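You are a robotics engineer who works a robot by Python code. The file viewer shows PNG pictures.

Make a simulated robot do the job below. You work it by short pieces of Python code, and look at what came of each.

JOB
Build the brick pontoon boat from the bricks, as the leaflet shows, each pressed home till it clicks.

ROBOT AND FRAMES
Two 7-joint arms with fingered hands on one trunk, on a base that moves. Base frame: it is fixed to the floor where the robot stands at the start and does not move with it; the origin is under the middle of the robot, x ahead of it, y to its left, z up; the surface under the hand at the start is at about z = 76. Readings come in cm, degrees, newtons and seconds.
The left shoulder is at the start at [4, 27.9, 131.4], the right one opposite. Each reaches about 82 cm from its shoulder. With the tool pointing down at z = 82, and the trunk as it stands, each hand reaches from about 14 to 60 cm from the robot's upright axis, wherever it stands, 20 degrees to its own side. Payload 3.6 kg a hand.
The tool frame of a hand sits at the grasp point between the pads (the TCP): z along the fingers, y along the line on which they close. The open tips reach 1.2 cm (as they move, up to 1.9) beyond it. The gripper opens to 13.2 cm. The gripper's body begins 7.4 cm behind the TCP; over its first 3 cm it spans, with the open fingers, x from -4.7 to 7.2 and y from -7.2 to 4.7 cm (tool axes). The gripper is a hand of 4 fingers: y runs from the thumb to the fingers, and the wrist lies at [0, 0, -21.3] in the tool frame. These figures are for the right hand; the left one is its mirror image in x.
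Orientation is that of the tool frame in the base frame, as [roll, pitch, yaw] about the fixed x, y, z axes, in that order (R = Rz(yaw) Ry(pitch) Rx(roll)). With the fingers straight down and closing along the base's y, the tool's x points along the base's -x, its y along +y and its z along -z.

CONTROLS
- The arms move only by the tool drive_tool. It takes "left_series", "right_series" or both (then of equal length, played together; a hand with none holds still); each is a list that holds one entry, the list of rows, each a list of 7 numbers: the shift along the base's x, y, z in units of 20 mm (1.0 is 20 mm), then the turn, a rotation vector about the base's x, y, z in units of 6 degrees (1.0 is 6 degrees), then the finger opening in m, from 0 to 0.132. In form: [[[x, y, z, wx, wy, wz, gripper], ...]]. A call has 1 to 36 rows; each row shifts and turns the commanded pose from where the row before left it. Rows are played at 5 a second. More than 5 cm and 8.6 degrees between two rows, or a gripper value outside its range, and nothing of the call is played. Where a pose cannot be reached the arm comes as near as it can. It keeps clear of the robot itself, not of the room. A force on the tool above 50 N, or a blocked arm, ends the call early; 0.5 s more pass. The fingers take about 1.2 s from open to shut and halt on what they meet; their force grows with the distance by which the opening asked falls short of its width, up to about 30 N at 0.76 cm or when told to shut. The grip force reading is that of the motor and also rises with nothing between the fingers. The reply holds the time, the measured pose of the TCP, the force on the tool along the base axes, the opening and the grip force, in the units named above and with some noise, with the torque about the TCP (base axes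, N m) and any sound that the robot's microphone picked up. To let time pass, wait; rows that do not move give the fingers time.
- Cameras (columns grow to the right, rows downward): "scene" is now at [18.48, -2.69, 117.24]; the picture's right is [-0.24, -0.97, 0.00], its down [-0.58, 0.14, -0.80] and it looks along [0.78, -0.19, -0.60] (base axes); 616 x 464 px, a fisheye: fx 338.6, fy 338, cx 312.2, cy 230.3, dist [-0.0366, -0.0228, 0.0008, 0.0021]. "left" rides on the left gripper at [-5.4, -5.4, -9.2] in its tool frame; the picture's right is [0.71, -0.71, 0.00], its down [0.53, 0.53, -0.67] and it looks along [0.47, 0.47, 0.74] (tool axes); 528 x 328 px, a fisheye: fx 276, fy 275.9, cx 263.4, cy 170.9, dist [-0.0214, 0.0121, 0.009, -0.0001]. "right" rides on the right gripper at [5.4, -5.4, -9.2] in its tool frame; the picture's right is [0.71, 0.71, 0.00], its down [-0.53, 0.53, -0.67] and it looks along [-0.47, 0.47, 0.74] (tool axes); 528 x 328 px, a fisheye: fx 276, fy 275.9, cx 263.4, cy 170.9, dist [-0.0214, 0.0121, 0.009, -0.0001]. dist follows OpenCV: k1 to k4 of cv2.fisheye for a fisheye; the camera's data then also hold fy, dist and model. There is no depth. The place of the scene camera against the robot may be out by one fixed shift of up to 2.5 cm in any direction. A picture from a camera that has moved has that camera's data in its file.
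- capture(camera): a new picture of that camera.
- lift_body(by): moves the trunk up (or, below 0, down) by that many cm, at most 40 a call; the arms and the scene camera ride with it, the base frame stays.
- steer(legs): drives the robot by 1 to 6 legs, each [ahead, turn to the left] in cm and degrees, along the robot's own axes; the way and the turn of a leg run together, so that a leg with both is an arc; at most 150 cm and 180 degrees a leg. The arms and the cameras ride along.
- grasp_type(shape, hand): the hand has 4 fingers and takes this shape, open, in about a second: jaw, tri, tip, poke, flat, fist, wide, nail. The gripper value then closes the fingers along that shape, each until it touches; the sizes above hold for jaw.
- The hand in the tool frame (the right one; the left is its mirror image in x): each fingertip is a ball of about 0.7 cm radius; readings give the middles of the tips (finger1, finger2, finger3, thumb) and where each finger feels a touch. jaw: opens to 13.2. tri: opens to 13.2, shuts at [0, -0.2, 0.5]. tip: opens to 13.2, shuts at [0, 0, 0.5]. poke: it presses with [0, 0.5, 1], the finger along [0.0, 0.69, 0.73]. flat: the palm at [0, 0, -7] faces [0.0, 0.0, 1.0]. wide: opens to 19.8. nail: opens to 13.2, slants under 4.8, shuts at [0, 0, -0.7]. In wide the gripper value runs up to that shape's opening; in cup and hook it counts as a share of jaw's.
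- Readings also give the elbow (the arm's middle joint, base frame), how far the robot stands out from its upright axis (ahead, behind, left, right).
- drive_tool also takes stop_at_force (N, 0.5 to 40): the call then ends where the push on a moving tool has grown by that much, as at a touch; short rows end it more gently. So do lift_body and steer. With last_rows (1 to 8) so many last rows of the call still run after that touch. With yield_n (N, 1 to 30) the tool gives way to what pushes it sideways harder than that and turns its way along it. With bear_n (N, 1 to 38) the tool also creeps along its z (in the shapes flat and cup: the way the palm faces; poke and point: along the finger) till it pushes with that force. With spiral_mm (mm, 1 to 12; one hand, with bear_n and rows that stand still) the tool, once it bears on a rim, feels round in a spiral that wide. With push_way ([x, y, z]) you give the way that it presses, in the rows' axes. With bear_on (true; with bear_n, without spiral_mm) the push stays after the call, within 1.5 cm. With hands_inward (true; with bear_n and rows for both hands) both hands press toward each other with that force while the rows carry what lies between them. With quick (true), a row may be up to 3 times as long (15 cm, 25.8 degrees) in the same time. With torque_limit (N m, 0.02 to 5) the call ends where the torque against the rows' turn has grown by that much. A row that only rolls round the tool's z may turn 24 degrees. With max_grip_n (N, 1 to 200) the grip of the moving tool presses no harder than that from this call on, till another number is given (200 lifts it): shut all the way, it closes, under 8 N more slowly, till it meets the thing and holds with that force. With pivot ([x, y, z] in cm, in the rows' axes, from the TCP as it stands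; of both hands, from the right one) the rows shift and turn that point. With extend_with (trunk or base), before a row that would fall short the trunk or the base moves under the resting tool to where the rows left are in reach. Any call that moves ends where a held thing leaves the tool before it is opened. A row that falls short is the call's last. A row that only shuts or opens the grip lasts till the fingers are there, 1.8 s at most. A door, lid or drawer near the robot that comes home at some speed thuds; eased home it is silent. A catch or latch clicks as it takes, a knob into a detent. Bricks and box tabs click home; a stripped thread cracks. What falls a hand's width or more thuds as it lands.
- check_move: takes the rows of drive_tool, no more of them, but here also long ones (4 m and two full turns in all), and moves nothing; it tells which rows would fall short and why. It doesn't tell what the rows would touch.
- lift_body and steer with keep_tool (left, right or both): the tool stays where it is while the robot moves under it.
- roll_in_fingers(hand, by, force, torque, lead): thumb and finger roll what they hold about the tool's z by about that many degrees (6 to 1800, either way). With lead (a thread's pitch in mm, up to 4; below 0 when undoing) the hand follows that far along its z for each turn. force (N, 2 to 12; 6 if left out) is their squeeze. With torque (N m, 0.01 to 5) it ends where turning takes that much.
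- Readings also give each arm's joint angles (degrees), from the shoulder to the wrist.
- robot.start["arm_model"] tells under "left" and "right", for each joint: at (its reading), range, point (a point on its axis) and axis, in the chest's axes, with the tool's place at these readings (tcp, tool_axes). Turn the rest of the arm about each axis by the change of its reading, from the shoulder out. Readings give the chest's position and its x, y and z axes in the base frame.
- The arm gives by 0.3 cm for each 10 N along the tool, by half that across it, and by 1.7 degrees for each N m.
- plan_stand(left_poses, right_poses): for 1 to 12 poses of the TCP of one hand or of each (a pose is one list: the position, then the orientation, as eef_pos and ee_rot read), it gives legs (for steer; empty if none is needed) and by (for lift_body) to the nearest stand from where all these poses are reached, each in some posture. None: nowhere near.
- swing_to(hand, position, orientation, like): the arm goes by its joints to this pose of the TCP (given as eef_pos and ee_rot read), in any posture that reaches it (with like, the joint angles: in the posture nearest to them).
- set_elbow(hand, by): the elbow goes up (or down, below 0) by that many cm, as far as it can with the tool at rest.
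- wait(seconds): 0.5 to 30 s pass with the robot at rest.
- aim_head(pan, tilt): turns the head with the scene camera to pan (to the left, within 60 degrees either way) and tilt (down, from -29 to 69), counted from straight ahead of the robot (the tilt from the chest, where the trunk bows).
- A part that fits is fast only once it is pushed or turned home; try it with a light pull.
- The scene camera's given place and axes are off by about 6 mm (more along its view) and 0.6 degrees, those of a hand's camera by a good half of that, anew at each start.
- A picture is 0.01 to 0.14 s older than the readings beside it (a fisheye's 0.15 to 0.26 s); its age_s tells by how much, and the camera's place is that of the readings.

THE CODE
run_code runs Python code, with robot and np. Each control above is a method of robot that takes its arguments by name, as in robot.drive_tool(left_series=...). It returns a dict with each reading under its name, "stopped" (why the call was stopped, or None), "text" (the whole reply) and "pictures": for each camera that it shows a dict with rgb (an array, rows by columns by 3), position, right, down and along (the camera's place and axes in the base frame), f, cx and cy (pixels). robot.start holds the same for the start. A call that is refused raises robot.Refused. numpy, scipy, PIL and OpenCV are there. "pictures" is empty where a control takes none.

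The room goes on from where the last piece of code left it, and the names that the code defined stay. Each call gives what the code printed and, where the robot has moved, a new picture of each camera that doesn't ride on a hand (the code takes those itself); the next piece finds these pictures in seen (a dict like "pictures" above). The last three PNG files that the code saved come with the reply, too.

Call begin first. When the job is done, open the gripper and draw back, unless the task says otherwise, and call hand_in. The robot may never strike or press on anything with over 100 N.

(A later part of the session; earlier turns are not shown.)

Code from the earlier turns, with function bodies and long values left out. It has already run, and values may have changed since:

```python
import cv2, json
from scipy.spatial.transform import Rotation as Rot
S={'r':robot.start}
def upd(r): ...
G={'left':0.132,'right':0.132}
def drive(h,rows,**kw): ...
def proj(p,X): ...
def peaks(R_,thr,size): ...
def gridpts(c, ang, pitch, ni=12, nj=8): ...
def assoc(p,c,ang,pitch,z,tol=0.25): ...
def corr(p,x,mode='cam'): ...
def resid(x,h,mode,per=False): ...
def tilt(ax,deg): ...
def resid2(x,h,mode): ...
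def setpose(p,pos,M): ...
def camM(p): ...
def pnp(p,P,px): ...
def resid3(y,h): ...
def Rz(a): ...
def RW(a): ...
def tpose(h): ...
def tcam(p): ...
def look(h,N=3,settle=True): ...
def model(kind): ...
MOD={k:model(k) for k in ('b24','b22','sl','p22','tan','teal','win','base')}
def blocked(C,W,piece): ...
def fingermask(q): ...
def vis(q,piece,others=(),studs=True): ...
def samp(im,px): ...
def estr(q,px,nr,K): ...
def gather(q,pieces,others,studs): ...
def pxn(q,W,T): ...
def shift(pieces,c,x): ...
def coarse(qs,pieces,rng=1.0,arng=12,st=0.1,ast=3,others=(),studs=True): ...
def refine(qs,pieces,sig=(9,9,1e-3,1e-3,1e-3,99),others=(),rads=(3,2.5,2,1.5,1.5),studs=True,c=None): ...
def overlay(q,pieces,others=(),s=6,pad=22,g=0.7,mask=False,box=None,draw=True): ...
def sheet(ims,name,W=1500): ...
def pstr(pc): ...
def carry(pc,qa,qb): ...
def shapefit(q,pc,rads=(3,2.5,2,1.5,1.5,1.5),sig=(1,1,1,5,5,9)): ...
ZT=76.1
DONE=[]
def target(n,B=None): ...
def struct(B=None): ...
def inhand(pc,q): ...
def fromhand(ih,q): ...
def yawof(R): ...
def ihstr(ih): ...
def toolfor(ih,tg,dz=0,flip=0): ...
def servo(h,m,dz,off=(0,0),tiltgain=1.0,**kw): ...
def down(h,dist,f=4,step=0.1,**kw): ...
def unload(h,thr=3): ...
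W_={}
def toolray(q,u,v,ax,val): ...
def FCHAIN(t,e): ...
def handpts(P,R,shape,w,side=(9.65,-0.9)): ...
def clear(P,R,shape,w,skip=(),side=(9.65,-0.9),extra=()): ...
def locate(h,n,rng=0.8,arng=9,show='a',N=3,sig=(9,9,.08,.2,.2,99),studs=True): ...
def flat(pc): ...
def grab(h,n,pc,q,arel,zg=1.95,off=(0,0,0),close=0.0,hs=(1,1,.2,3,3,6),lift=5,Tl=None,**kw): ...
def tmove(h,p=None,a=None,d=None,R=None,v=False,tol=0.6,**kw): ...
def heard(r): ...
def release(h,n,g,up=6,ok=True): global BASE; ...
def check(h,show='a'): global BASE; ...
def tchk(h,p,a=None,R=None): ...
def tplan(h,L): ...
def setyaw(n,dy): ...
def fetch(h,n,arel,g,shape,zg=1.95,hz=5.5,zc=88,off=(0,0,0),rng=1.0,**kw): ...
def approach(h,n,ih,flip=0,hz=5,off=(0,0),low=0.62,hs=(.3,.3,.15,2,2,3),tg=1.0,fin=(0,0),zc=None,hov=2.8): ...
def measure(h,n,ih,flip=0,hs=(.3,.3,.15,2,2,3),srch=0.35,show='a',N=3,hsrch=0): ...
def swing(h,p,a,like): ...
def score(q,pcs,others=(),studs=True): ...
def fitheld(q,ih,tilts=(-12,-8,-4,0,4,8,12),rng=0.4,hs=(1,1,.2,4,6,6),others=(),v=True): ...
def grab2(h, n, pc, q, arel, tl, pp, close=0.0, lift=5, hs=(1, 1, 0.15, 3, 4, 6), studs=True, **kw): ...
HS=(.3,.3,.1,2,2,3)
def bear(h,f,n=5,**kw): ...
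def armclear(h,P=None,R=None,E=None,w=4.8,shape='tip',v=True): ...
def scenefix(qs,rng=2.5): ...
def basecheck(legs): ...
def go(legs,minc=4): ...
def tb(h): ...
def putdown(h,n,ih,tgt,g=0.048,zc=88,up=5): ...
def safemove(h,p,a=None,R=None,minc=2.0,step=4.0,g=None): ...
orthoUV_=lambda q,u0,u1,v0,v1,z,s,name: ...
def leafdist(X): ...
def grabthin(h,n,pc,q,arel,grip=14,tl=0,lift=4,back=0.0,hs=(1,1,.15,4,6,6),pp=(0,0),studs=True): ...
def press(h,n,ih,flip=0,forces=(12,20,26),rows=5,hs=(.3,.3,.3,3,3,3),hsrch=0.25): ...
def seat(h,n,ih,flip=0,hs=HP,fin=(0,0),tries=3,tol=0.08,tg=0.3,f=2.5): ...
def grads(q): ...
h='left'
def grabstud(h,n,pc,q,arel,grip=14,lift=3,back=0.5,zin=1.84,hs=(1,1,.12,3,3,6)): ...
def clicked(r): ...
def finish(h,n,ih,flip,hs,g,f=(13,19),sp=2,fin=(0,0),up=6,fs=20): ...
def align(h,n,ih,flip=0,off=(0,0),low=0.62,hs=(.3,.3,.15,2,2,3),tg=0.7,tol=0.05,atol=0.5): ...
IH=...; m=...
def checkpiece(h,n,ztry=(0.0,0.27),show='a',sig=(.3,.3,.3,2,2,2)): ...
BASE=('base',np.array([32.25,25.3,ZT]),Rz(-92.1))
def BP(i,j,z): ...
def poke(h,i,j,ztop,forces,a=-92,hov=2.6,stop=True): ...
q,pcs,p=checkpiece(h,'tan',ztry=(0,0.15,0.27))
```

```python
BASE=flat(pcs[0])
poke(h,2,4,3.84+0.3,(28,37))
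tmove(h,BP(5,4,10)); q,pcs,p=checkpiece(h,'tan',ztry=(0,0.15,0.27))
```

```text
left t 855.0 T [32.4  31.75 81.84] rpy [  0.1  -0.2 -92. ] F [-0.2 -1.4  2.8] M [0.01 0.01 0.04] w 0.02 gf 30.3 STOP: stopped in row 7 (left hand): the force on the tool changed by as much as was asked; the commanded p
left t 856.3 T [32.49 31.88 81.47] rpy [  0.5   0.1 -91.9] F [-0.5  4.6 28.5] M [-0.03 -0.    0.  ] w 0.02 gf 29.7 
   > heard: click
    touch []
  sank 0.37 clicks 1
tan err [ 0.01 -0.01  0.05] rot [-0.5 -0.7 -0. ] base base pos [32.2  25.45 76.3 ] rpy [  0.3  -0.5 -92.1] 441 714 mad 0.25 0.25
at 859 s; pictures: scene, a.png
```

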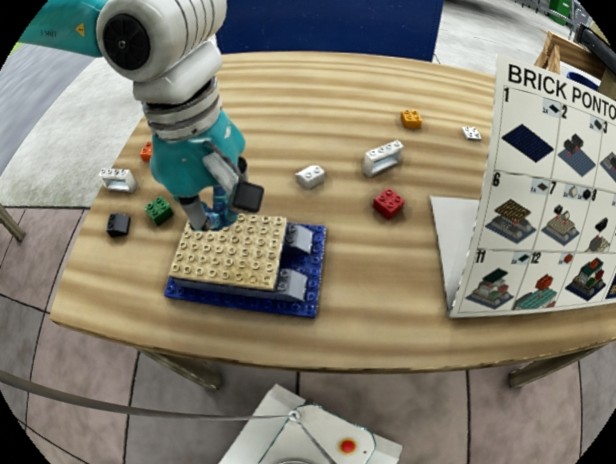

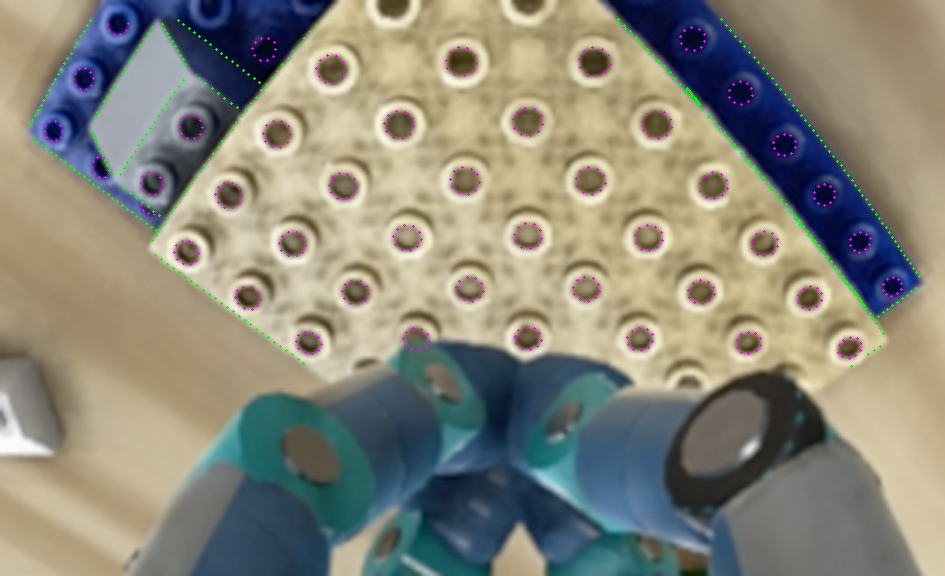

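```python
BASE=flat(pcs[0])
poke(h,8,4,3.84+0.2,(30,37))
for i,j in ((8,2),(8,6),(2,6),(2,2)):
    print('post',i,j); poke(h,i,j,3.84+0.1,(33,),hov=2.3)
tmove(h,BP(5,4,10)); q,pcs,p=checkpiece(h,'tan',ztry=(0,0.15))
```

```text
left t 862.1 T [32.   22.25 81.39] rpy [  0.1  -0.3 -91.9] F [-0.2  0.5  2.1] M [-0.   -0.02  0.  ] w 0.02 gf 30.3 STOP: stopped in row 8 (left hand): the force on the tool changed by as much as was asked; the commanded p
left t 863.5 T [31.94 22.29 81.36] rpy [  0.4  -0.3 -92. ] F [-2.9  5.  29.8] M [ 0.04  0.01 -0.01] w 0.02 gf 30.4 
    touch []
left t 864.9 T [31.94 22.28 81.35] rpy [  0.4  -0.5 -91.9] F [-2.4  7.1 35.4] M [ 0.04 -0.01  0.04] w 0.02 gf 29.4 
    touch []
  sank 0.04 clicks 0
post 8 2
left t 868.9 T [29.12 22.36 81.67] rpy [  0.2  -0.1 -92. ] F [0.1 0.4 2.1] M [ 0.04 -0.01 -0.02] w 0.02 gf 30.1 STOP: stopped in row 6 (left hand): the force on the tool changed by as much as was asked; the commanded p
left t 870.2 T [29.12 22.35 81.62] rpy [  0.3   0.  -91.8] F [-1.7  7.2 34. ] M [ 0.24 -0.1   0.05] w 0.02 gf 30.2 
    touch []
  sank 0.05 clicks 0
post 8 6
left t 874.6 T [35.28 22.05 81.6 ] rpy [ -0.1  -0.2 -92. ] F [ 0.3 -0.9  2.2] M [-0.04 -0.04  0.02] w 0.02 gf 30.1 STOP: stopped in row 6 (left hand): the force on the tool changed by as much as was asked; the commanded p
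left t 876.0 T [35.37 21.9  81.56] rpy [  0.3  -0.5 -92.1] F [-3.9  7.5 32.9] M [-0.06 -0.09  0.03] w 0.02 gf 29.6 
    touch []
  sank 0.04 clicks 0
post 2 6
left t 880.6 T [35.64 31.64 81.47] rpy [ -0.2  -0.2 -91.9] F [-0.1  1.   1.8] M [0.01 0.01 0.03] w 0.02 gf 30.3 STOP: stopped in row 7 (left hand): the force on the tool changed by as much as was asked; the commanded p
left t 882.0 T [35.63 31.62 81.44] rpy [  0.3  -0.1 -92. ] F [-3.1  6.9 33. ] M [-0.01  0.02 -0.01] w 0.02 gf 30.1 
    touch []
  sank 0.03 clicks 0
post 2 2
left t 886.5 T [29.23 31.85 81.51] rpy [ -0.3  -0.1 -91.9] F [-0.5 -0.1  2.9] M [ 0.03 -0.01  0.  ] w 0.02 gf 29.7 STOP: stopped in row 7 (left hand): the force on the tool changed by as much as was asked; the commanded p
left t 887.9 T [29.24 31.85 81.4 ] rpy [  0.1  -0.2 -92. ] F [-1.4  5.1 31.2] M [0.03 0.05 0.03] w 0.02 gf 30.3 
    touch []
  sank 0.11 clicks 0
tan err [0.01 0.01 0.02] rot [-0.7 -0.6 -0. ] base base pos [32.22 25.42 76.15] rpy [  0.5  -0.4 -92.2] 481 741 mad 0.26 0.23
at 891 s; pictures: scene, a.png
```

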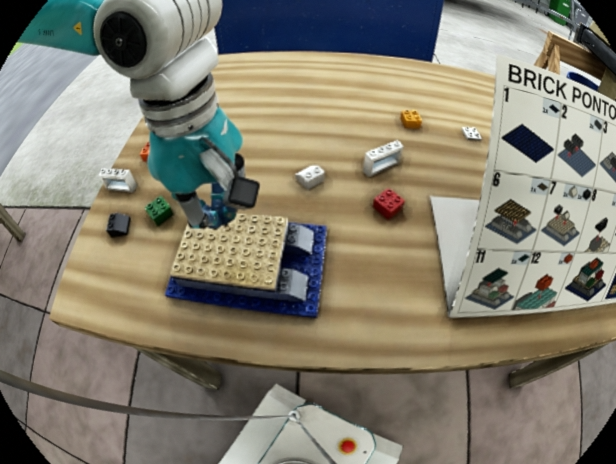

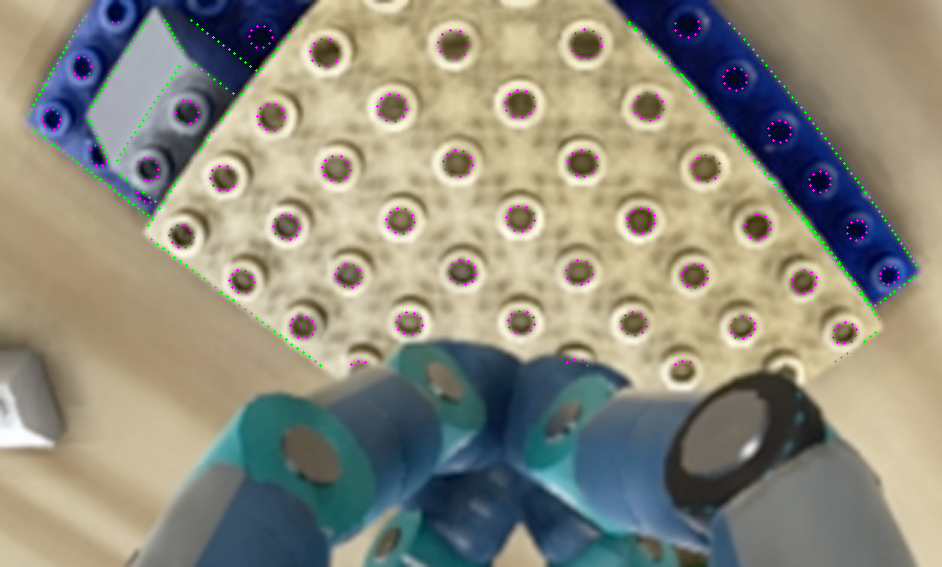

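```python
BASE=flat(pcs[0]); drive(h,[[0]*6+[0.132]])
for a in (-135,-45,45,120):
    tmove(h,BP(6,4,12),a=a); q,pcs,p=checkpiece(h,'tan',ztry=(0,),show=None)
# low view from the far side
tmove(h,[47,29,90],a=45)
Rl=Rot.from_rotvec([0,28,0],degrees=True)*RW(45)
print(clear(np.array([46.5,29,81.6]),Rl,'jaw',13.2))
tmove(h,[46.5,29,86],R=Rl); tchk(h,[46.5,29,81.6],R=Rl)
```

```text
tan err [-0.05 -0.09  0.13] rot [-0.1 -0.2  0.3] base base pos [32.27 25.37 76.11] rpy [ -0.2  -0.3 -92.6] 578 1146 mad 0.27 0.18
tan err [ 0.05 -0.02  0.03] rot [ 0.4 -0.5 -0. ] base base pos [32.2  25.37 76.22] rpy [  0.2  -0.2 -92.4] 368 1163 mad 0.22 0.21
tan err [-0.02  0.03  0.14] rot [0.2 0.2 0. ] base base pos [32.16 25.29 76.07] rpy [  0.2   0.2 -92.4] 480 1202 mad 0.29 0.17
tan err [-0.04 -0.05  0.36] rot [-0.2  1.3  0.5] base base pos [32.25 25.36 75.91] rpy [ -0.1  -0.6 -92.8] 660 905 mad 0.47 0.18
[('table', 1.92)]
left [46.5 29.  81.6] every row is in reach
at 909 s; pictures: scene
```

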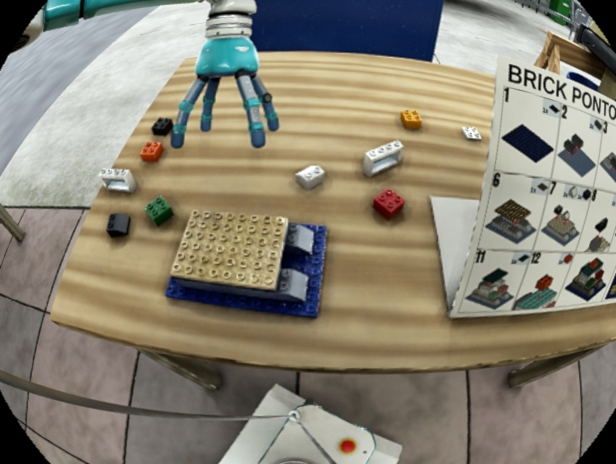

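```python
tmove(h,[46.5,29,81.6],R=Rl,step=1.5,stop_at_force=4)
q=look(h,5); print(q['position'])
pcs=[BASE]+[target(k) for k in DONE]+[target('tan')]
pcs,_=coarse([q],pcs,rng=.3,arng=0,st=.05); pcs,inf=refine([q],pcs,sig=(.5,.5,.3,.5,.5,2),rads=(3,3,2,2,1.5)); print(pstr(pcs[0]),inf['mad'])
p,i2=refine([q],[pcs[-1]],sig=(.01,.01,.3,1,1,.01),others=pcs[:-1],rads=(2,2,1.5)); print('deck vs rest',i2['x'])
def sideview(q,B,plane,val,a0,a1,z0,z1,s=70,g=0.6,flipx=False):
    a=np.arange(a0,a1,1/s); z=np.arange(z1,z0,-1/s); Z,A=np.meshgrid(z,a,indexing='ij')
    L=np.stack([A,np.full_like(A,val),Z],-1) if plane=='j' else np.stack([np.full_like(A,val),A,Z],-1)
    W=B[1]+B[2].apply(L.reshape(-1,3)).reshape(L.shape); uv=proj(q,W).astype(np.float32)
    im=cv2.remap(q['rgb'],uv[...,0],uv[...,1],cv2.INTER_CUBIC); im=((im/255.)**g*255).astype(np.uint8)
    for zz in (0.64,2.56,3.2,3.84,5.76,7.68,8.32,10.24):
        if z0<zz<z1:
            r_=int(round((z1-zz)*s))
            for c_ in range(0,im.shape[1],60): im[r_,c_:c_+8]=(255,0,0)
    return im
sheet([sideview(q,pcs[0],'j',4.77,-10,9,-0.3,5,s=80)],'a',W=1600)
```

```text
[56.79 28.62 86.2 ]
base pos [32.22 25.3  75.99] rpy [  0.2   0.3 -92.3] 0.4217078670945904
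deck vs rest [ 0.    0.   -0.01  0.19  0.01 -0.  ]
at 912 s; pictures: scene, a.png
```

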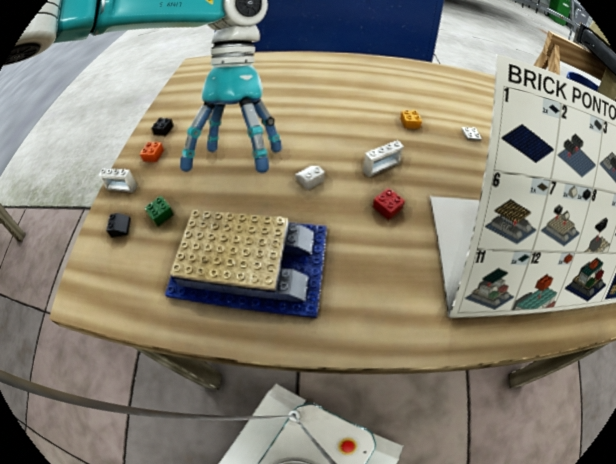

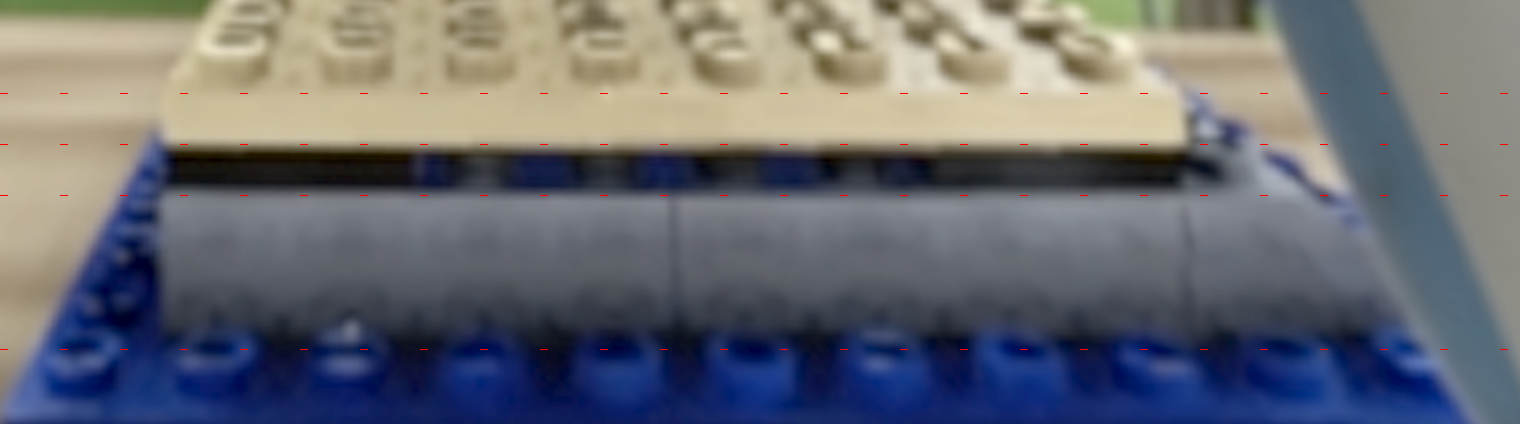

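```python
DONE.append('tan'); BASE=('base',np.array([32.22,25.35,ZT]),Rz(-92.3))
tmove(h,[47,27,89],a=42)
upd(robot.grasp_type(shape='tip',hand=h)); G[h]=0.132
n='wsl'; print(S['r']['left_joint angles'])
if not tchk(h,W_[n][1]+[0,0,1.6],42):
    r=upd(robot.lift_body(by=-7,keep_tool='both')); tchk(h,W_[n][1]+[0,0,1.6],42)
print(clear(W_[n][1]+[0,0,1.9],RW(42),'tip',2.8,skip=[n],side=(7.5,.35)))
q,pc=fetch(h,n,0,0.048,'tip',zg=1.9,hz=6.5,off=(-0.2,0,0))
IH=grab2(h,n,pc,q,0,0,[-0.2,0,1.55]); del W_[n]
P,R=toolfor(IH,target('wsl'),0); print(clear(P,R,'tip',2.6,side=(7.5,.35)),clear(P,R,'tip',4.4))
```

```text
[40.7, 52.4, -56.4, 96.0, -116.3, 80.6, 25.0]
left [47.  18.6 77.7] every row is in reach
[('table', 0.68)]
clear [('table', 0.68)]
wsl sl pos [47.11 18.32 76.15] rpy [ 0.  -0.  41.3] sc 0.89 n 140 mad 0.24
wsl sl pos [47.07 18.32 76.07] rpy [ 0.  -0.  41.2] sc 0.88 n 168 mad 0.17
grasp offset [ 0.06  0.15 -0.24]
wsl sl pos [46.99 18.35 76.24] rpy [ 0.  -0.  41.1] sc 0.91 n 172 mad 0.21
grasp offset [-0.07 -0.01 -0.11]
wsl sl pos [46.97 18.39 76.18] rpy [ 0.  -0.  41.3] sc 0.90 n 173 mad 0.22
grasp offset [ 0.03 -0.01 -0.  ]
left t 923.5 T [46.79 18.27 78.19] rpy [-0.2  0.2 41. ] F [-0.1 -0.   0.4] M [-0.01  0.04  0.01] w 2.93 gf 30.0 
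[[-9.16, 0.04, -0.69], [-0.01, 2.01, 0.41], [9.04, -0.02, -0.45], [0.05, -1.88, 0.36]]
left t 925.3 T [46.66 18.55 83.2 ] rpy [-0.2  0.2 41. ] F [0.2 0.4 0.4] M [0.02 0.02 0.01] w 2.96 gf 30.1 
before inhand [-0.23 -0.02  2.  ] rpy [ 0.2 -0.2  0.2]
  t -5 sc 0.810 mad 0.23 n 122 inhand [-0.21  0.09  1.82] rpy [-0.2 -1.7  0.1]
  t 0 sc 0.810 mad 0.23 n 121 inhand [-0.21  0.09  1.82] rpy [-0.3 -1.4  0.2]
  t 5 sc 0.809 mad 0.22 n 121 inhand [-0.2   0.08  1.81] rpy [-0.4 -1.   0.3]
[[-7.59, 0.1, 0.28], [-0.01, 2.01, 0.41], [7.54, -0.05, 0.45], [0.05, -1.88, 0.36]]
[('table', 4.37), ('#tan', 0.21, 'f3')] [('table', 4.44), ('#tan', 0.24, 'f1')]
at 926 s; pictures: scene, b.png, a.png
```

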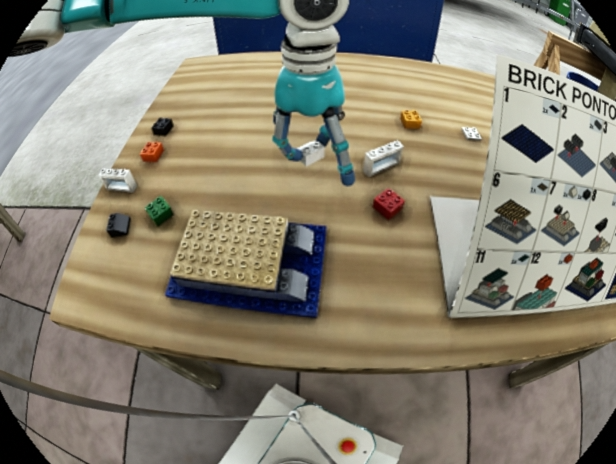

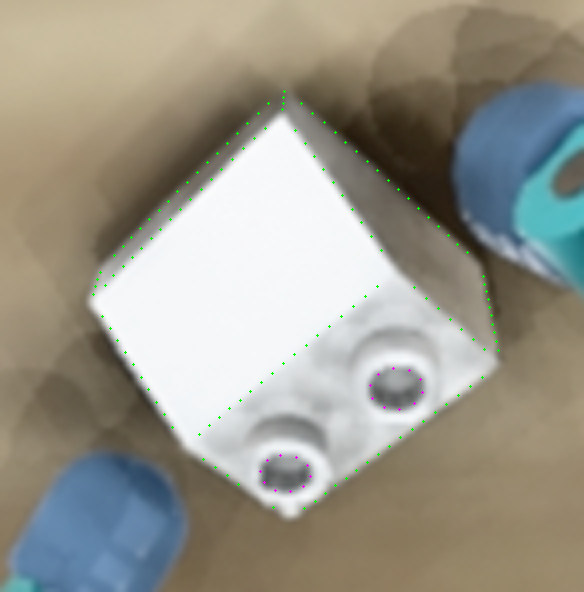

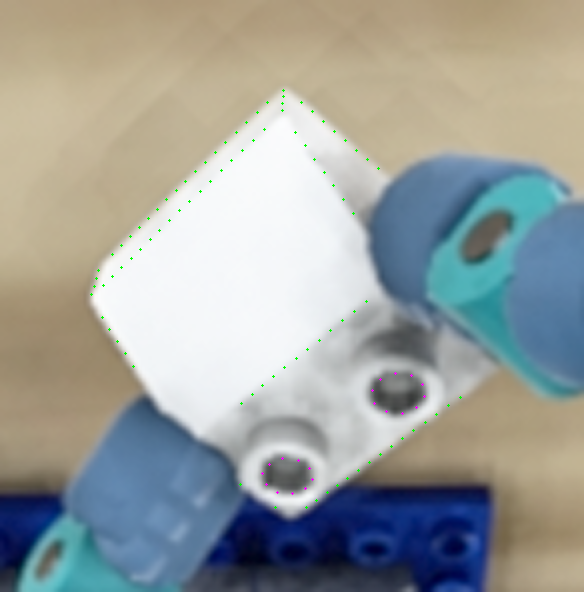

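```python
m=approach(h,'wsl',IH,zc=88,hz=4,hs=HS,tg=0.6,hov=1.8); IH=m['ih']
ok,m=finish(h,'wsl',IH,0,HS,0.044,f=(13,18))
```

```text
err [-0.01  0.13  1.69] rot [0.  0.9 0.2] | base [32.16 25.39 76.22] [  0.2  -0.6 -92.4] n 1137 0.32 | held 127 0.19 inhand [-0.25  0.08  1.84] rpy [-0.1 -1.5  0. ]
err [-0.02  0.06  0.86] rot [0.  0.7 0.3] | base [32.22 25.43 76.07] [  0.1  -0.5 -92.4] n 1094 0.33 | held 125 0.19 inhand [-0.21  0.07  1.82] rpy [-0.2 -1.1  0.1]
err [ 0.02 -0.1   0.68] rot [ 0.1  0.1 -0.2] | base [32.08 25.25 76.21] [  0.   -0.4 -92.2] n 1095 0.29 | held 125 0.18 inhand [-0.22  0.06  1.82] rpy [-0.2 -1.2  0.1]
err [ 0.03 -0.03  0.59] rot [ 0.1  0.2 -0.2] | base [32.16 25.43 76.17] [  0.1  -0.4 -92.3] n 1112 0.31 | held 127 0.16 inhand [-0.22  0.08  1.82] rpy [-0.2 -1.2  0.1]
left t 937.4 T [31.97 25.62 82.16] rpy [  0.5   0.9 -92.5] F [1.4 0.2 1.9] M [-0.02 -0.04 -0.02] w 2.99 gf 29.4 STOP: stopped in row 5 (left hand): the force on the tool changed by as much as was asked; the commanded p
err [-0.01  0.01  0.34] rot [ 0.5 -0.4 -0.4] | base [32.05 25.34 76.16] [  0.   -0.5 -92.3] n 1076 0.30 | held 125 0.16 inhand [-0.24  0.09  1.82] rpy [ 0.2 -1.7 -0.1]
left t 939.0 T [32.06 25.66 81.97] rpy [  0.5   0.8 -92.7] F [0.7 1.6 9.5] M [-0.01  0.02  0.02] w 3.04 gf 30.2 
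    touch [None, 1, None, 1]
left t 940.5 T [31.97 25.54 81.69] rpy [  0.4   0.8 -92.7] F [-1.6  2.3 18.9] M [0.04 0.06 0.01] w 3.09 gf 30.3 
   > heard: click
    touch [None, 1, None, 1]
err [-0.01  0.03  0.  ] rot [ 0.5 -0.3 -0.5] | base [32.04 25.3  76.19] [  0.2  -0.5 -92.3] n 1069 0.30 | held 123 0.19 inhand [-0.2   0.12  1.65] rpy [ 0.2 -1.4 -0.1]
left t 943.7 T [31.9  25.69 81.85] rpy [  0.3   0.9 -92.7] F [-0.9  0.3  0.3] M [-0.02 -0.04  0.01] w 3.13 gf 29.9 
left t 945.3 T [31.97 25.61 81.72] rpy [  0.3   0.9 -92.7] F [-0.8 -0.   0.1] M [-0.02  0.01  0.01] w 4.35 gf 0.1 
base pos [32.15 25.35 76.31] rpy [  0.1  -0.4 -92.4] mad 0.26
at 947 s; pictures: scene, a.png
```

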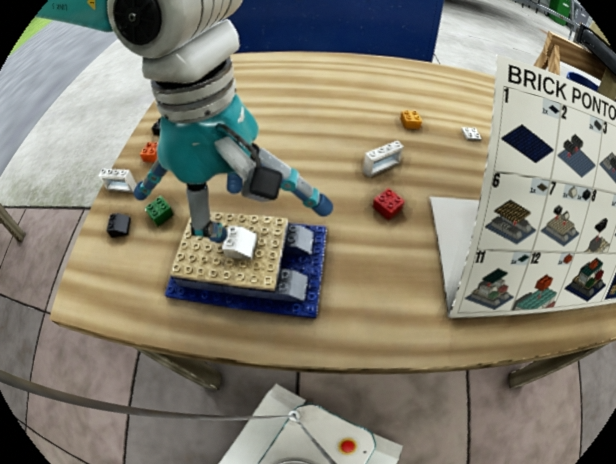

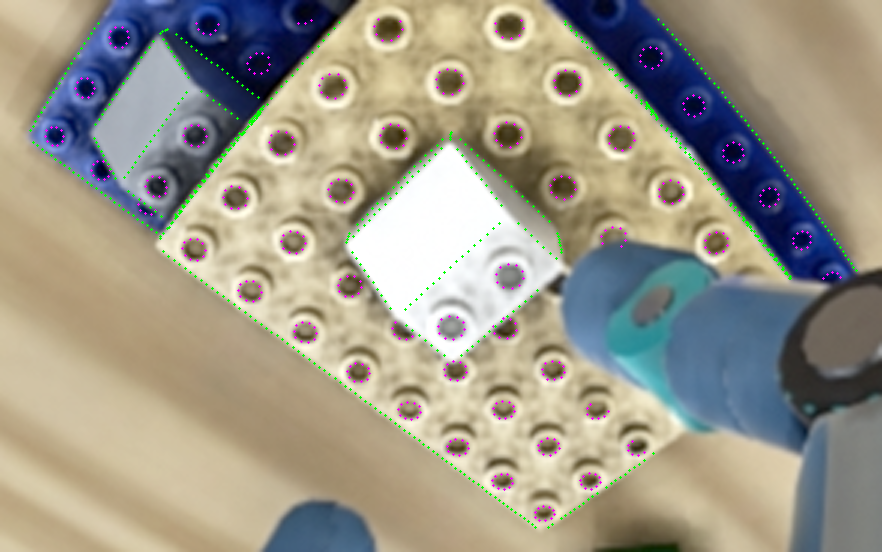

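```python
tmove(h,[42,36,91],a=-30)
upd(robot.grasp_type(shape='jaw',hand=h)); G[h]=0.132
n='blk'
if not tchk(h,W_[n][1]+[0,0,1.6],-4):
    r=upd(robot.lift_body(by=-7,keep_tool='both')); print(r['trunk travel left (down, up)']); tchk(h,W_[n][1]+[0,0,1.6],-4)
q,pc=fetch(h,n,0,0.048,'jaw',zg=1.9,hz=6.5,zc=89)
IH=grab2(h,n,pc,q,0,0,[0,0,1.5],hs=(1,1,.1,2,2,4)); del W_[n]
P,R=toolfor(IH,target('blk'),0,flip=90); print(clear(P,R,'jaw',2.6),clear(P,R,'jaw',4.3))
```

```text
left [59.3 47.9 77.7] every row is in reach
clear [('table', 0.68)]
blk b22 pos [59.52 47.81 76.09] rpy [ -0.   -0.1 -10.9] sc 0.80 n 186 mad 0.21
blk b22 pos [59.52 47.9  76.07] rpy [ -0.  -0. -11.] sc 0.74 n 188 mad 0.25
grasp offset [-0.04  0.09 -0.44]
blk b22 pos [59.45 47.82 76.12] rpy [ -0.  -0. -11.] sc 0.67 n 193 mad 0.30
grasp offset [-0.01 -0.08  0.04]
left t 959.7 T [59.46 47.9  78.03] rpy [ -0.4  -0.3 -10.3] F [ 0.3 -0.2  0.5] M [0.02 0.03 0.01] w 2.68 gf 30.1 
[[-1.94, 0.0, 0.49], [0.06, 1.94, 0.45], [1.92, -0.04, 0.49], [-0.09, -2.02, 0.51]]
left t 961.5 T [59.45 47.74 82.83] rpy [ -0.5   0.1 -11.1] F [-0.4  0.  -1.2] M [-0.    0.01 -0.01] w 2.69 gf 29.9 
before inhand [ 0.01 -0.06  1.91] rpy [ 0.4  0.3 -0.5]
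  t 0 sc 0.700 mad 0.31 n 76 inhand [ 0.08 -0.02  1.82] rpy [ 1.1  0.2 -0.3]
  t -5 sc 0.686 mad 0.29 n 65 inhand [-0.07 -0.06  1.72] rpy [ 2.  -3.  -0.2]
  t 5 sc 0.578 mad 0.38 n 54 inhand [ 0.14 -0.06  1.78] rpy [1.4 4.3 2.3]
[[-1.76, -0.04, 0.55], [-0.01, 1.88, 0.39], [1.92, -0.04, 0.49], [0.05, -1.92, 0.54]]
[('table', 4.4), ('#p1', 0.86, 'f2'), ('#p2', 0.87, 'f0'), ('#tan', 0.25, 'f2')] [('table', 4.38), ('#p1', 0.89, 'f2'), ('#p2', 0.86, 'f0'), ('#tan', 0.25, 'f0'), ('#wsl', 1.0, 'f3')]
at 962 s; pictures: scene, b.png, a.png
```

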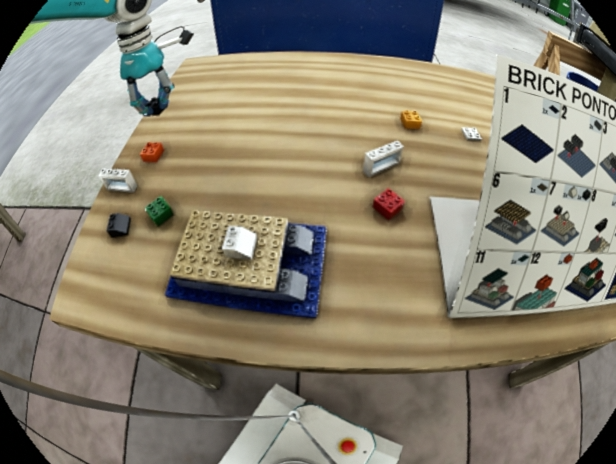

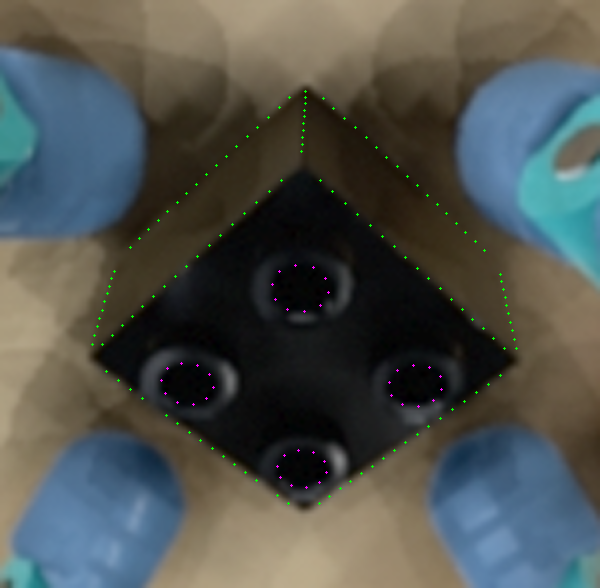

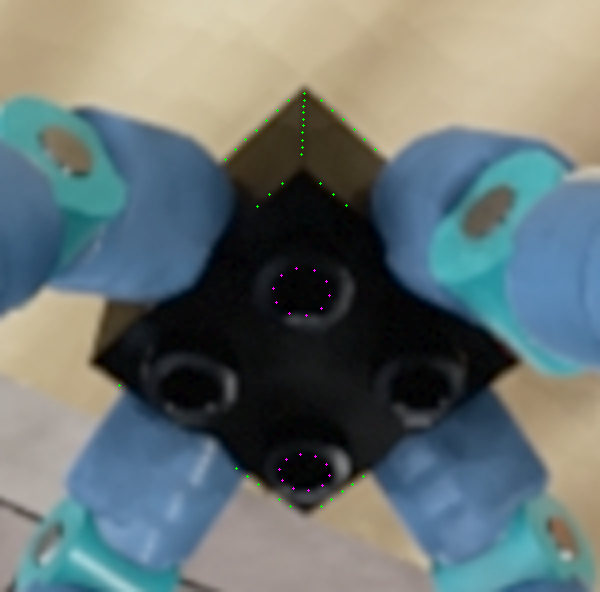

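```python
def fingerdepth(q):
    H,W=q['rgb'].shape[:2]; M=np.full((H,W),999,np.float32)
    if q['cam']=='scene': return M
    L=[]
    for k,t in enumerate(q['tips']):
        e=np.array({0:[1,0,0],1:[0,1,0],2:[-1,0,0],3:[0,-1,0]}[k],float)
        if q['cam']=='left': e[0]=-e[0]
        for X,rad in FCHAIN(t,e):
            w=q['T']+q['RT'].apply(X); D=np.linalg.norm(w-q['position']); L.append((D-rad*0.9,proj(q,w),q['f']*np.arcsin(min(.9,rad/D))*1.1+2))
    for D,c,r_ in sorted(L,key=lambda x:-x[0]): cv2.circle(M,(int(c[0]),int(c[1])),int(r_),float(D),-1)
    M[272:]=0
    return M
def vis(q,piece,others=(),studs=True):
    kind,pos,R=piece; m=MOD[kind]; W=pos+R.apply(m['P']); d=q['position']-W; L=np.linalg.norm(d,axis=1); d/=L[:,None]
    f1=(R.apply(m['N1'])*d).sum(1); f2=(R.apply(m['N2'])*d).sum(1)
    px=proj(q,W); H_,W_=q['rgb'].shape[:2]
    ok=(np.maximum(f1,f2)>0.12)&(px[:,0]>6)&(px[:,0]<W_-6)&(px[:,1]>6)&(px[:,1]<H_-6)
    if 'fd' not in q: q['fd']=fingerdepth(q); q['fm']=(q['fd']<900).astype(np.uint8)
    ii=np.clip(px.round().astype(int),0,[W_-1,H_-1]); ok&=q['fd'][ii[:,1],ii[:,0]]>L
    if not studs: ok&=m['K']==0
    for o in [piece]+list(others):
        if ok.any(): ok[ok]=~blocked(q['position'],W[ok],o)
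    return ok
tmove(h,[48,38,88]); q2=look(h); IH,hp=fitheld(q2,IH,tilts=(0,),hs=(1,1,.1,2,2,4),rng=0.2); sheet([overlay(q2,[hp],s=4,g=.5)],'b')
HB=(.15,.15,.06,1,1,2)
m=approach(h,'blk',IH,flip=90,zc=88,hz=4,hs=HB,tg=0.5,hov=2.6); IH=m['ih']
ok,m=finish(h,'blk',IH,90,HB,0.043,f=(14,19))
```

```text
t 0 sc 0.679 mad 0.33 n 103 inhand [0.12 0.02 1.82] rpy [ 0.9  0.3 -0. ]
err [0.05 0.28 2.66] rot [-0.3  0.1  0.1] | base [32.14 25.5  76.19] [  0.5  -0.1 -92.4] n 870 0.26 | held 110 0.29 inhand [0.09 0.   1.81] rpy [ 0.7 -0.   0.1]
err [-0.1  -0.14  0.84] rot [ 0.  -0.1 -0.1] | base [32.22 25.48 76.23] [  0.5  -0.  -92.4] n 736 0.27 | held 109 0.27 inhand [ 0.07 -0.    1.8 ] rpy [ 0.6 -0.2 -0. ]
err [ 0.01 -0.02  0.65] rot [ 0.2 -0.2 -0.2] | base [32.14 25.38 76.21] [  0.4  -0.  -92.3] n 764 0.29 | held 111 0.27 inhand [ 0.06 -0.01  1.78] rpy [ 0.5 -0.4 -0.1]
left t 971.8 T [32.26 31.78 82.2 ] rpy [-0.8 -0.2 -1.9] F [ 1.2 -0.   1. ] M [ 0.05  0.03 -0.01] w 2.74 gf 29.5 STOP: stopped in row 5 (left hand): the force on the tool changed by as much as was asked; the commanded p
err [ 0.1  -0.05  0.35] rot [ 0.2 -0.2  0.3] | base [32.01 25.49 76.25] [  0.4   0.  -92.6] n 755 0.29 | held 110 0.26 inhand [0.04 0.03 1.76] rpy [ 0.4 -0.4 -0.1]
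err [ 0.01 -0.02  0.52] rot [ 0.2 -0.6 -0.3] | base [32.25 25.33 76.28] [  0.5  -0.  -92.4] n 752 0.29 | held 110 0.24 inhand [ 0.03 -0.03  1.77] rpy [ 0.5 -0.5 -0.3]
left t 974.9 T [32.34 31.76 82.04] rpy [-1.1 -0.1 -2.5] F [-0.  -0.4  1.8] M [0.02 0.01 0.03] w 2.74 gf 30.4 STOP: stopped in row 5 (left hand): the force on the tool changed by as much as was asked; the commanded p
err [ 0.   -0.03  0.29] rot [ 0.3 -0.7 -0.1] | base [32.08 25.3  76.15] [  0.4  -0.  -92.6] n 753 0.31 | held 108 0.28 inhand [ 0.04 -0.03  1.76] rpy [ 0.4 -0.6 -0.2]
left t 976.9 T [32.44 31.84 81.77] rpy [-1.1 -0.1 -2.5] F [-0.7  2.5 11.6] M [ 0.04 -0.02  0.03] w 2.76 gf 30.1 
   > heard: click
    touch [1, 1, 1, 1]
err [ 0.   -0.03 -0.05] rot [ 0.4 -0.3 -0.1] | base [32.19 25.41 76.26] [  0.5  -0.  -92.6] n 749 0.31 | held 107 0.23 inhand [ 0.03 -0.    1.72] rpy [ 0.8 -0.6 -0.2]
left t 979.9 T [32.43 31.81 81.82] rpy [-1.2 -0.1 -2.5] F [ 0.3  0.1 -1.2] M [ 0.05  0.   -0.01] w 2.76 gf 29.7 
left t 981.0 T [32.39 31.86 81.81] rpy [-1.3 -0.1 -2.5] F [-0.2  0.   0.8] M [0.01 0.02 0.01] w 4.43 gf 0.0 
base pos [32.24 25.36 76.15] rpy [  0.6  -0.  -92.7] mad 0.21
at 983 s; pictures: scene, b.png, a.png
```

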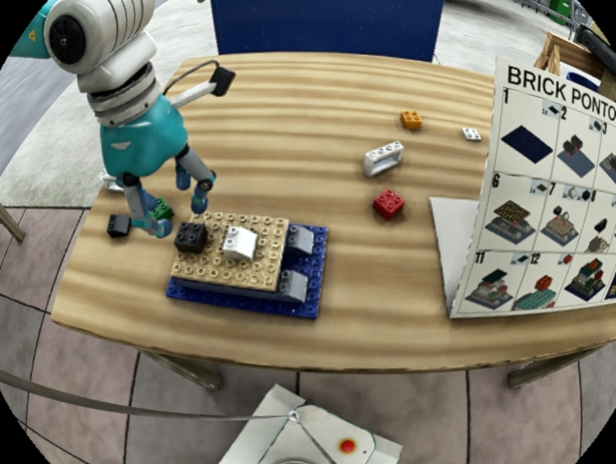

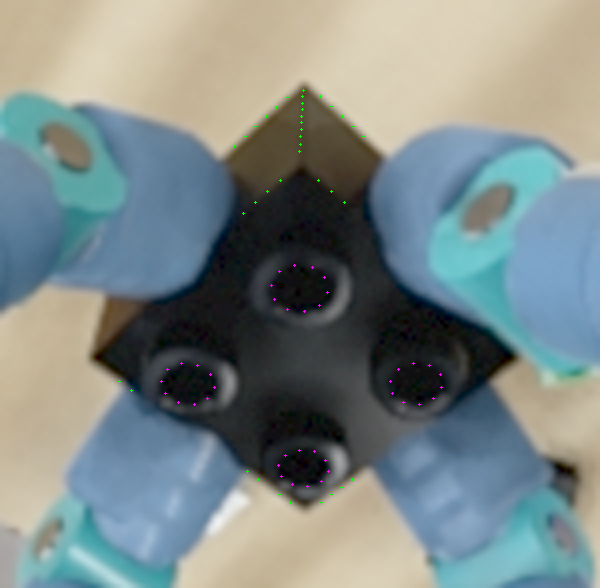

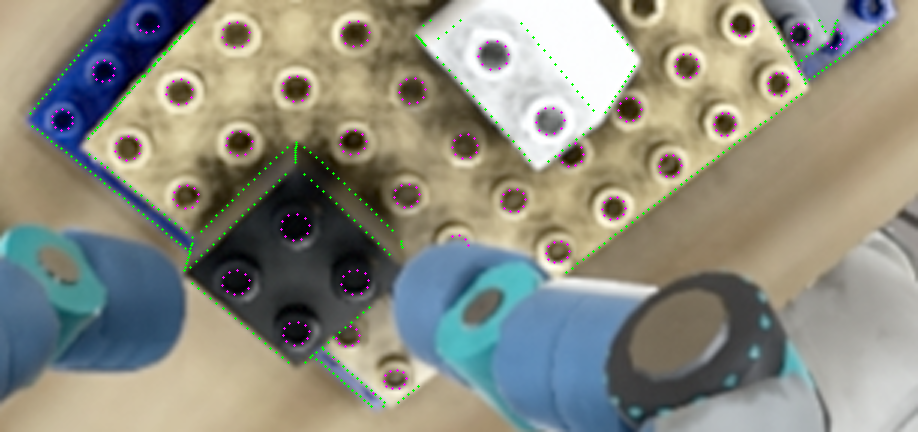

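```python
tmove(h,[35,42,91],a=40)
upd(robot.grasp_type(shape='tip',hand=h)); G[h]=0.132
tmove(h,[37,44,86],a=-30,g=0.048)
for n in ('bsl','grn','wA'):
    q,pc=locate(h,n,show=None); W_[n]=flat(pc)
n='bsl'; pc=W_[n]
for t in (0,-4,-6,-8):
    out=[]
    for p_ in (pc,target('bsl')):
        Y=p_[2]; R=Rot.from_rotvec(Y.apply([0,t,0]),degrees=True)*RW(yawof(Y)); P=p_[1]+Y.apply([-0.25,0,1.55 if p_ is pc else 1.25])-R.apply([0,0,.45])
        if p_ is pc: out+=[clear(P,R,'tip',4.8,skip=[n]),clear(P,R,'tip',2.6,skip=[n],side=(8.4,0))]
        else: out+=[clear(P,R,'tip',2.6,skip=[n],side=(7.5,.35))]
    print(t,out)
```

```text
bsl sl pos [36.26 46.84 76.06] rpy [  0.   -0.  -76.4] sc 0.82 n 141 mad 0.19
grn b22 pos [39.09 40.29 76.1 ] rpy [-0. -0. 49.] sc 0.92 n 99 mad 0.23
wA win pos [44.54 50.67 76.09] rpy [-0.1 -0.  85.2] sc 0.80 n 261 mad 0.35
0 [[('table', 0.78), ('grn', 0.54, 'f2')], [('table', 0.78), ('grn', -0.62, 'f2')], [('table', 6.24), ('#wsl', 0.63, 'f0'), ('#blk', 0.44, 'f1')]]
-4 [[('table', 0.78), ('grn', 0.91, 'f2')], [('table', 0.69), ('grn', -0.11, 'f2')], [('table', 5.87), ('#wsl', 0.11, 'f0'), ('#blk', 0.44, 'f1')]]
-6 [[('table', 0.78), ('grn', 1.14, 'f2')], [('table', 0.4), ('grn', 0.06, 'f2')], [('table', 5.61), ('#wsl', -0.15, 'f0'), ('#blk', 0.44, 'f1')]]
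-8 [[('table', 0.78)], [('table', 0.11), ('grn', 0.28, 'f2')], [('table', 5.35), ('#tan', 1.15, 'f0'), ('#wsl', -0.41, 'f0'), ('#blk', 0.44, 'f1')]]
at 990 s; pictures: scene
```

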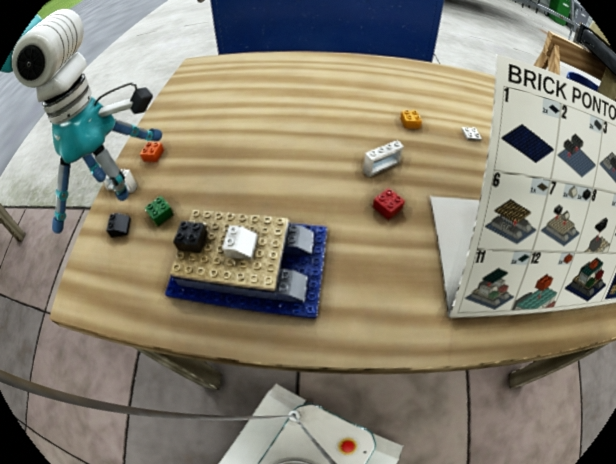

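```python
n='bsl'
q,pc=fetch(h,n,0,0.048,'tip',zg=1.9,hz=6.5,zc=86,off=(-0.25,0,0))
IH=grab2(h,n,pc,q,0,-7,[-0.25,0,1.55],lift=7); del W_[n]
q,pc=locate(h,'grn',show=None)
```

```text
clear [('table', 0.68), ('grn', 0.46, 'f2')]
bsl sl pos [36.09 46.75 76.16] rpy [  0.   -0.  -76.8] sc 0.76 n 151 mad 0.25
bsl sl pos [36.2  46.7  76.14] rpy [  0.   -0.1 -76.8] sc 0.74 n 154 mad 0.39
grasp offset [-0.06  0.15 -0.4 ]
bsl sl pos [36.26 46.78 76.18] rpy [  0.   -0.1 -77. ] sc 0.75 n 171 mad 0.37
grasp offset [ 0.01  0.11 -0.  ]
bsl sl pos [36.14 46.81 76.14] rpy [  0.   -0.  -76.7] sc 0.70 n 152 mad 0.35
grasp offset [-0.04 -0.04  0.04]
left t 999.5 T [36.11 47.16 78.09] rpy [ -0.2  -7.1 -76.8] F [-0.8 -0.2 -0.3] M [0.   0.   0.01] w 2.73 gf 30.6 
[[-9.03, 0.03, -0.43], [0.02, 2.03, 0.49], [9.33, 0.04, -0.61], [-0.02, -1.87, 0.37]]
left t 1001.5 T [36.13 47.28 85.15] rpy [ -0.2  -7.1 -76.8] F [ 0.6 -0.1  0.3] M [-0.   -0.02 -0.04] w 2.77 gf 30.8 
before inhand [-0.09 -0.04  1.98] rpy [0.3 7.1 0.2]
  t 0 sc 0.859 mad 0.29 n 127 inhand [-0.07  0.09  1.86] rpy [-0.2  5.5 -0.1]
  t -5 sc 0.858 mad 0.27 n 127 inhand [-0.08  0.09  1.87] rpy [-0.4  5.  -0.2]
  t 5 sc 0.855 mad 0.33 n 124 inhand [-0.07  0.09  1.85] rpy [-0.1  6.2 -0.1]
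[[-8.35, 0.01, -0.06], [0.02, 2.03, 0.49], [8.17, 0.0, 0.21], [0.03, -1.83, 0.38]]
grn b22 pos [39.07 40.26 76.13] rpy [-0.  -0.  49.4] sc 0.83 n 154 mad 0.26
at 1003 s; pictures: scene, b.png, a.png
```

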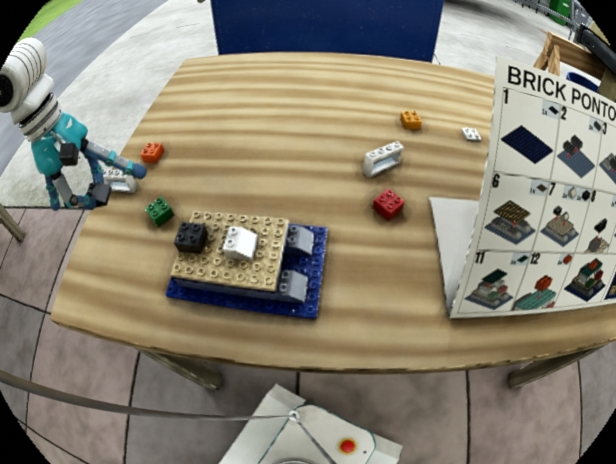

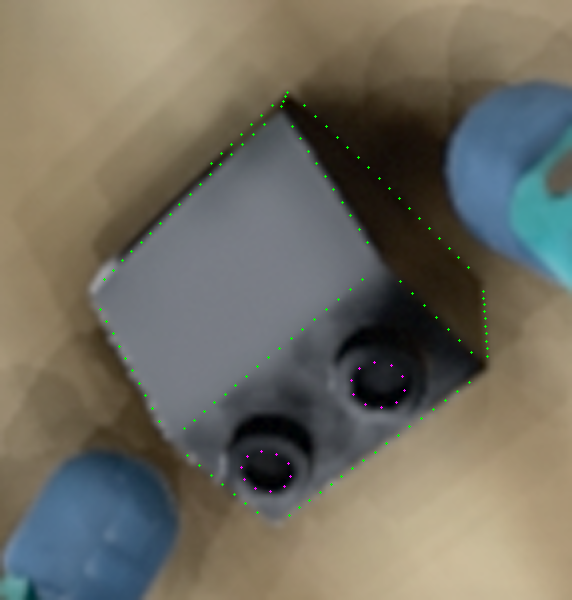

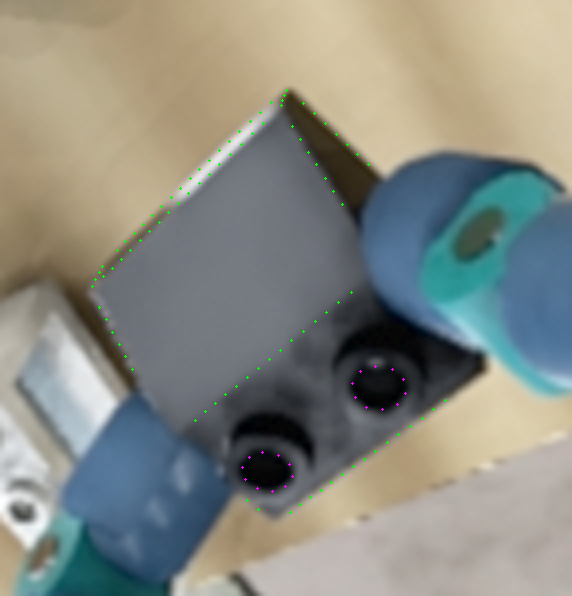

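```python
P,R=toolfor(IH,target('bsl'),0)
tmove(h,[36,44,89]); tmove(h,[35,37,89],R=Rz(-82)*R); 
m=approach(h,'bsl',IH,zc=88,hz=4,hs=HS,tg=0.6,hov=1.8); IH=m['ih']
ok,m=finish(h,'bsl',IH,0,HS,0.044,f=(13,18),up=5)
```

```text
err [-0.13  0.04  1.7 ] rot [-0.2 -1.8  0.3] | base [32.34 25.33 76.1 ] [  0.1   0.7 -92.7] n 1150 0.35 | held 122 0.25 inhand [-0.08  0.03  1.86] rpy [-0.3  6.5 -0.1]
err [0.   0.01 0.81] rot [ 0.3 -1.2 -0.1] | base [32.21 25.43 76.11] [ -0.    0.6 -92.8] n 1102 0.28 | held 114 0.23 inhand [-0.08  0.04  1.85] rpy [-0.5  6.9 -0.1]
left t 1014.0 T [32.57 31.24 84.  ] rpy [ 0.2 -6.4 87.1] F [-0.3 -0.   1.1] M [ 0.02  0.01 -0.01] w 2.83 gf 29.9 STOP: stopped in row 7 (left hand): the force on the tool changed by as much as was asked; the commanded p
err [ 0.05 -0.05  0.24] rot [-0.1 -0.4  0.2] | base [32.26 25.28 76.1 ] [ -0.    0.6 -92.8] n 1099 0.28 | held 113 0.24 inhand [-0.11  0.06  1.86] rpy [-0.1  6.2  0.3]
left t 1015.9 T [32.54 31.35 83.56] rpy [ 0.1 -6.1 87.1] F [-1.2 -0.4 10. ] M [ 0.02  0.04 -0.02] w 2.93 gf 30.0 
    touch [None, 1, None, 1]
left t 1017.0 T [32.52 31.48 83.42] rpy [-0.3 -6.2 87.1] F [-0.4  1.5 17. ] M [ 0.02 -0.04 -0.01] w 3.04 gf 30.2 
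   > heard: click
    touch [None, 1, None, 1]
err [ 0.06 -0.07 -0.1 ] rot [ 0.3 -1.   0.2] | base [32.19 25.44 76.03] [ -0.    0.6 -92.8] n 1145 0.32 | held 100 0.23 inhand [-0.06  0.1   1.68] rpy [-0.   6.5  0.3]
left t 1020.4 T [32.47 31.54 83.61] rpy [ 0.1 -6.3 87.2] F [-0.3 -0.3 -0.3] M [ 0.01 -0.06 -0.02] w 2.97 gf 30.3 
left t 1021.9 T [32.48 31.51 83.58] rpy [ 0.1 -6.4 87.2] F [-0.6  0.6 -0.5] M [ 0.01 -0.02 -0.01] w 4.4 gf 0.0 
base pos [32.21 25.62 76.18] rpy [  0.    0.5 -92.8] mad 0.30
BASE updated
at 1024 s; pictures: scene, a.png
```

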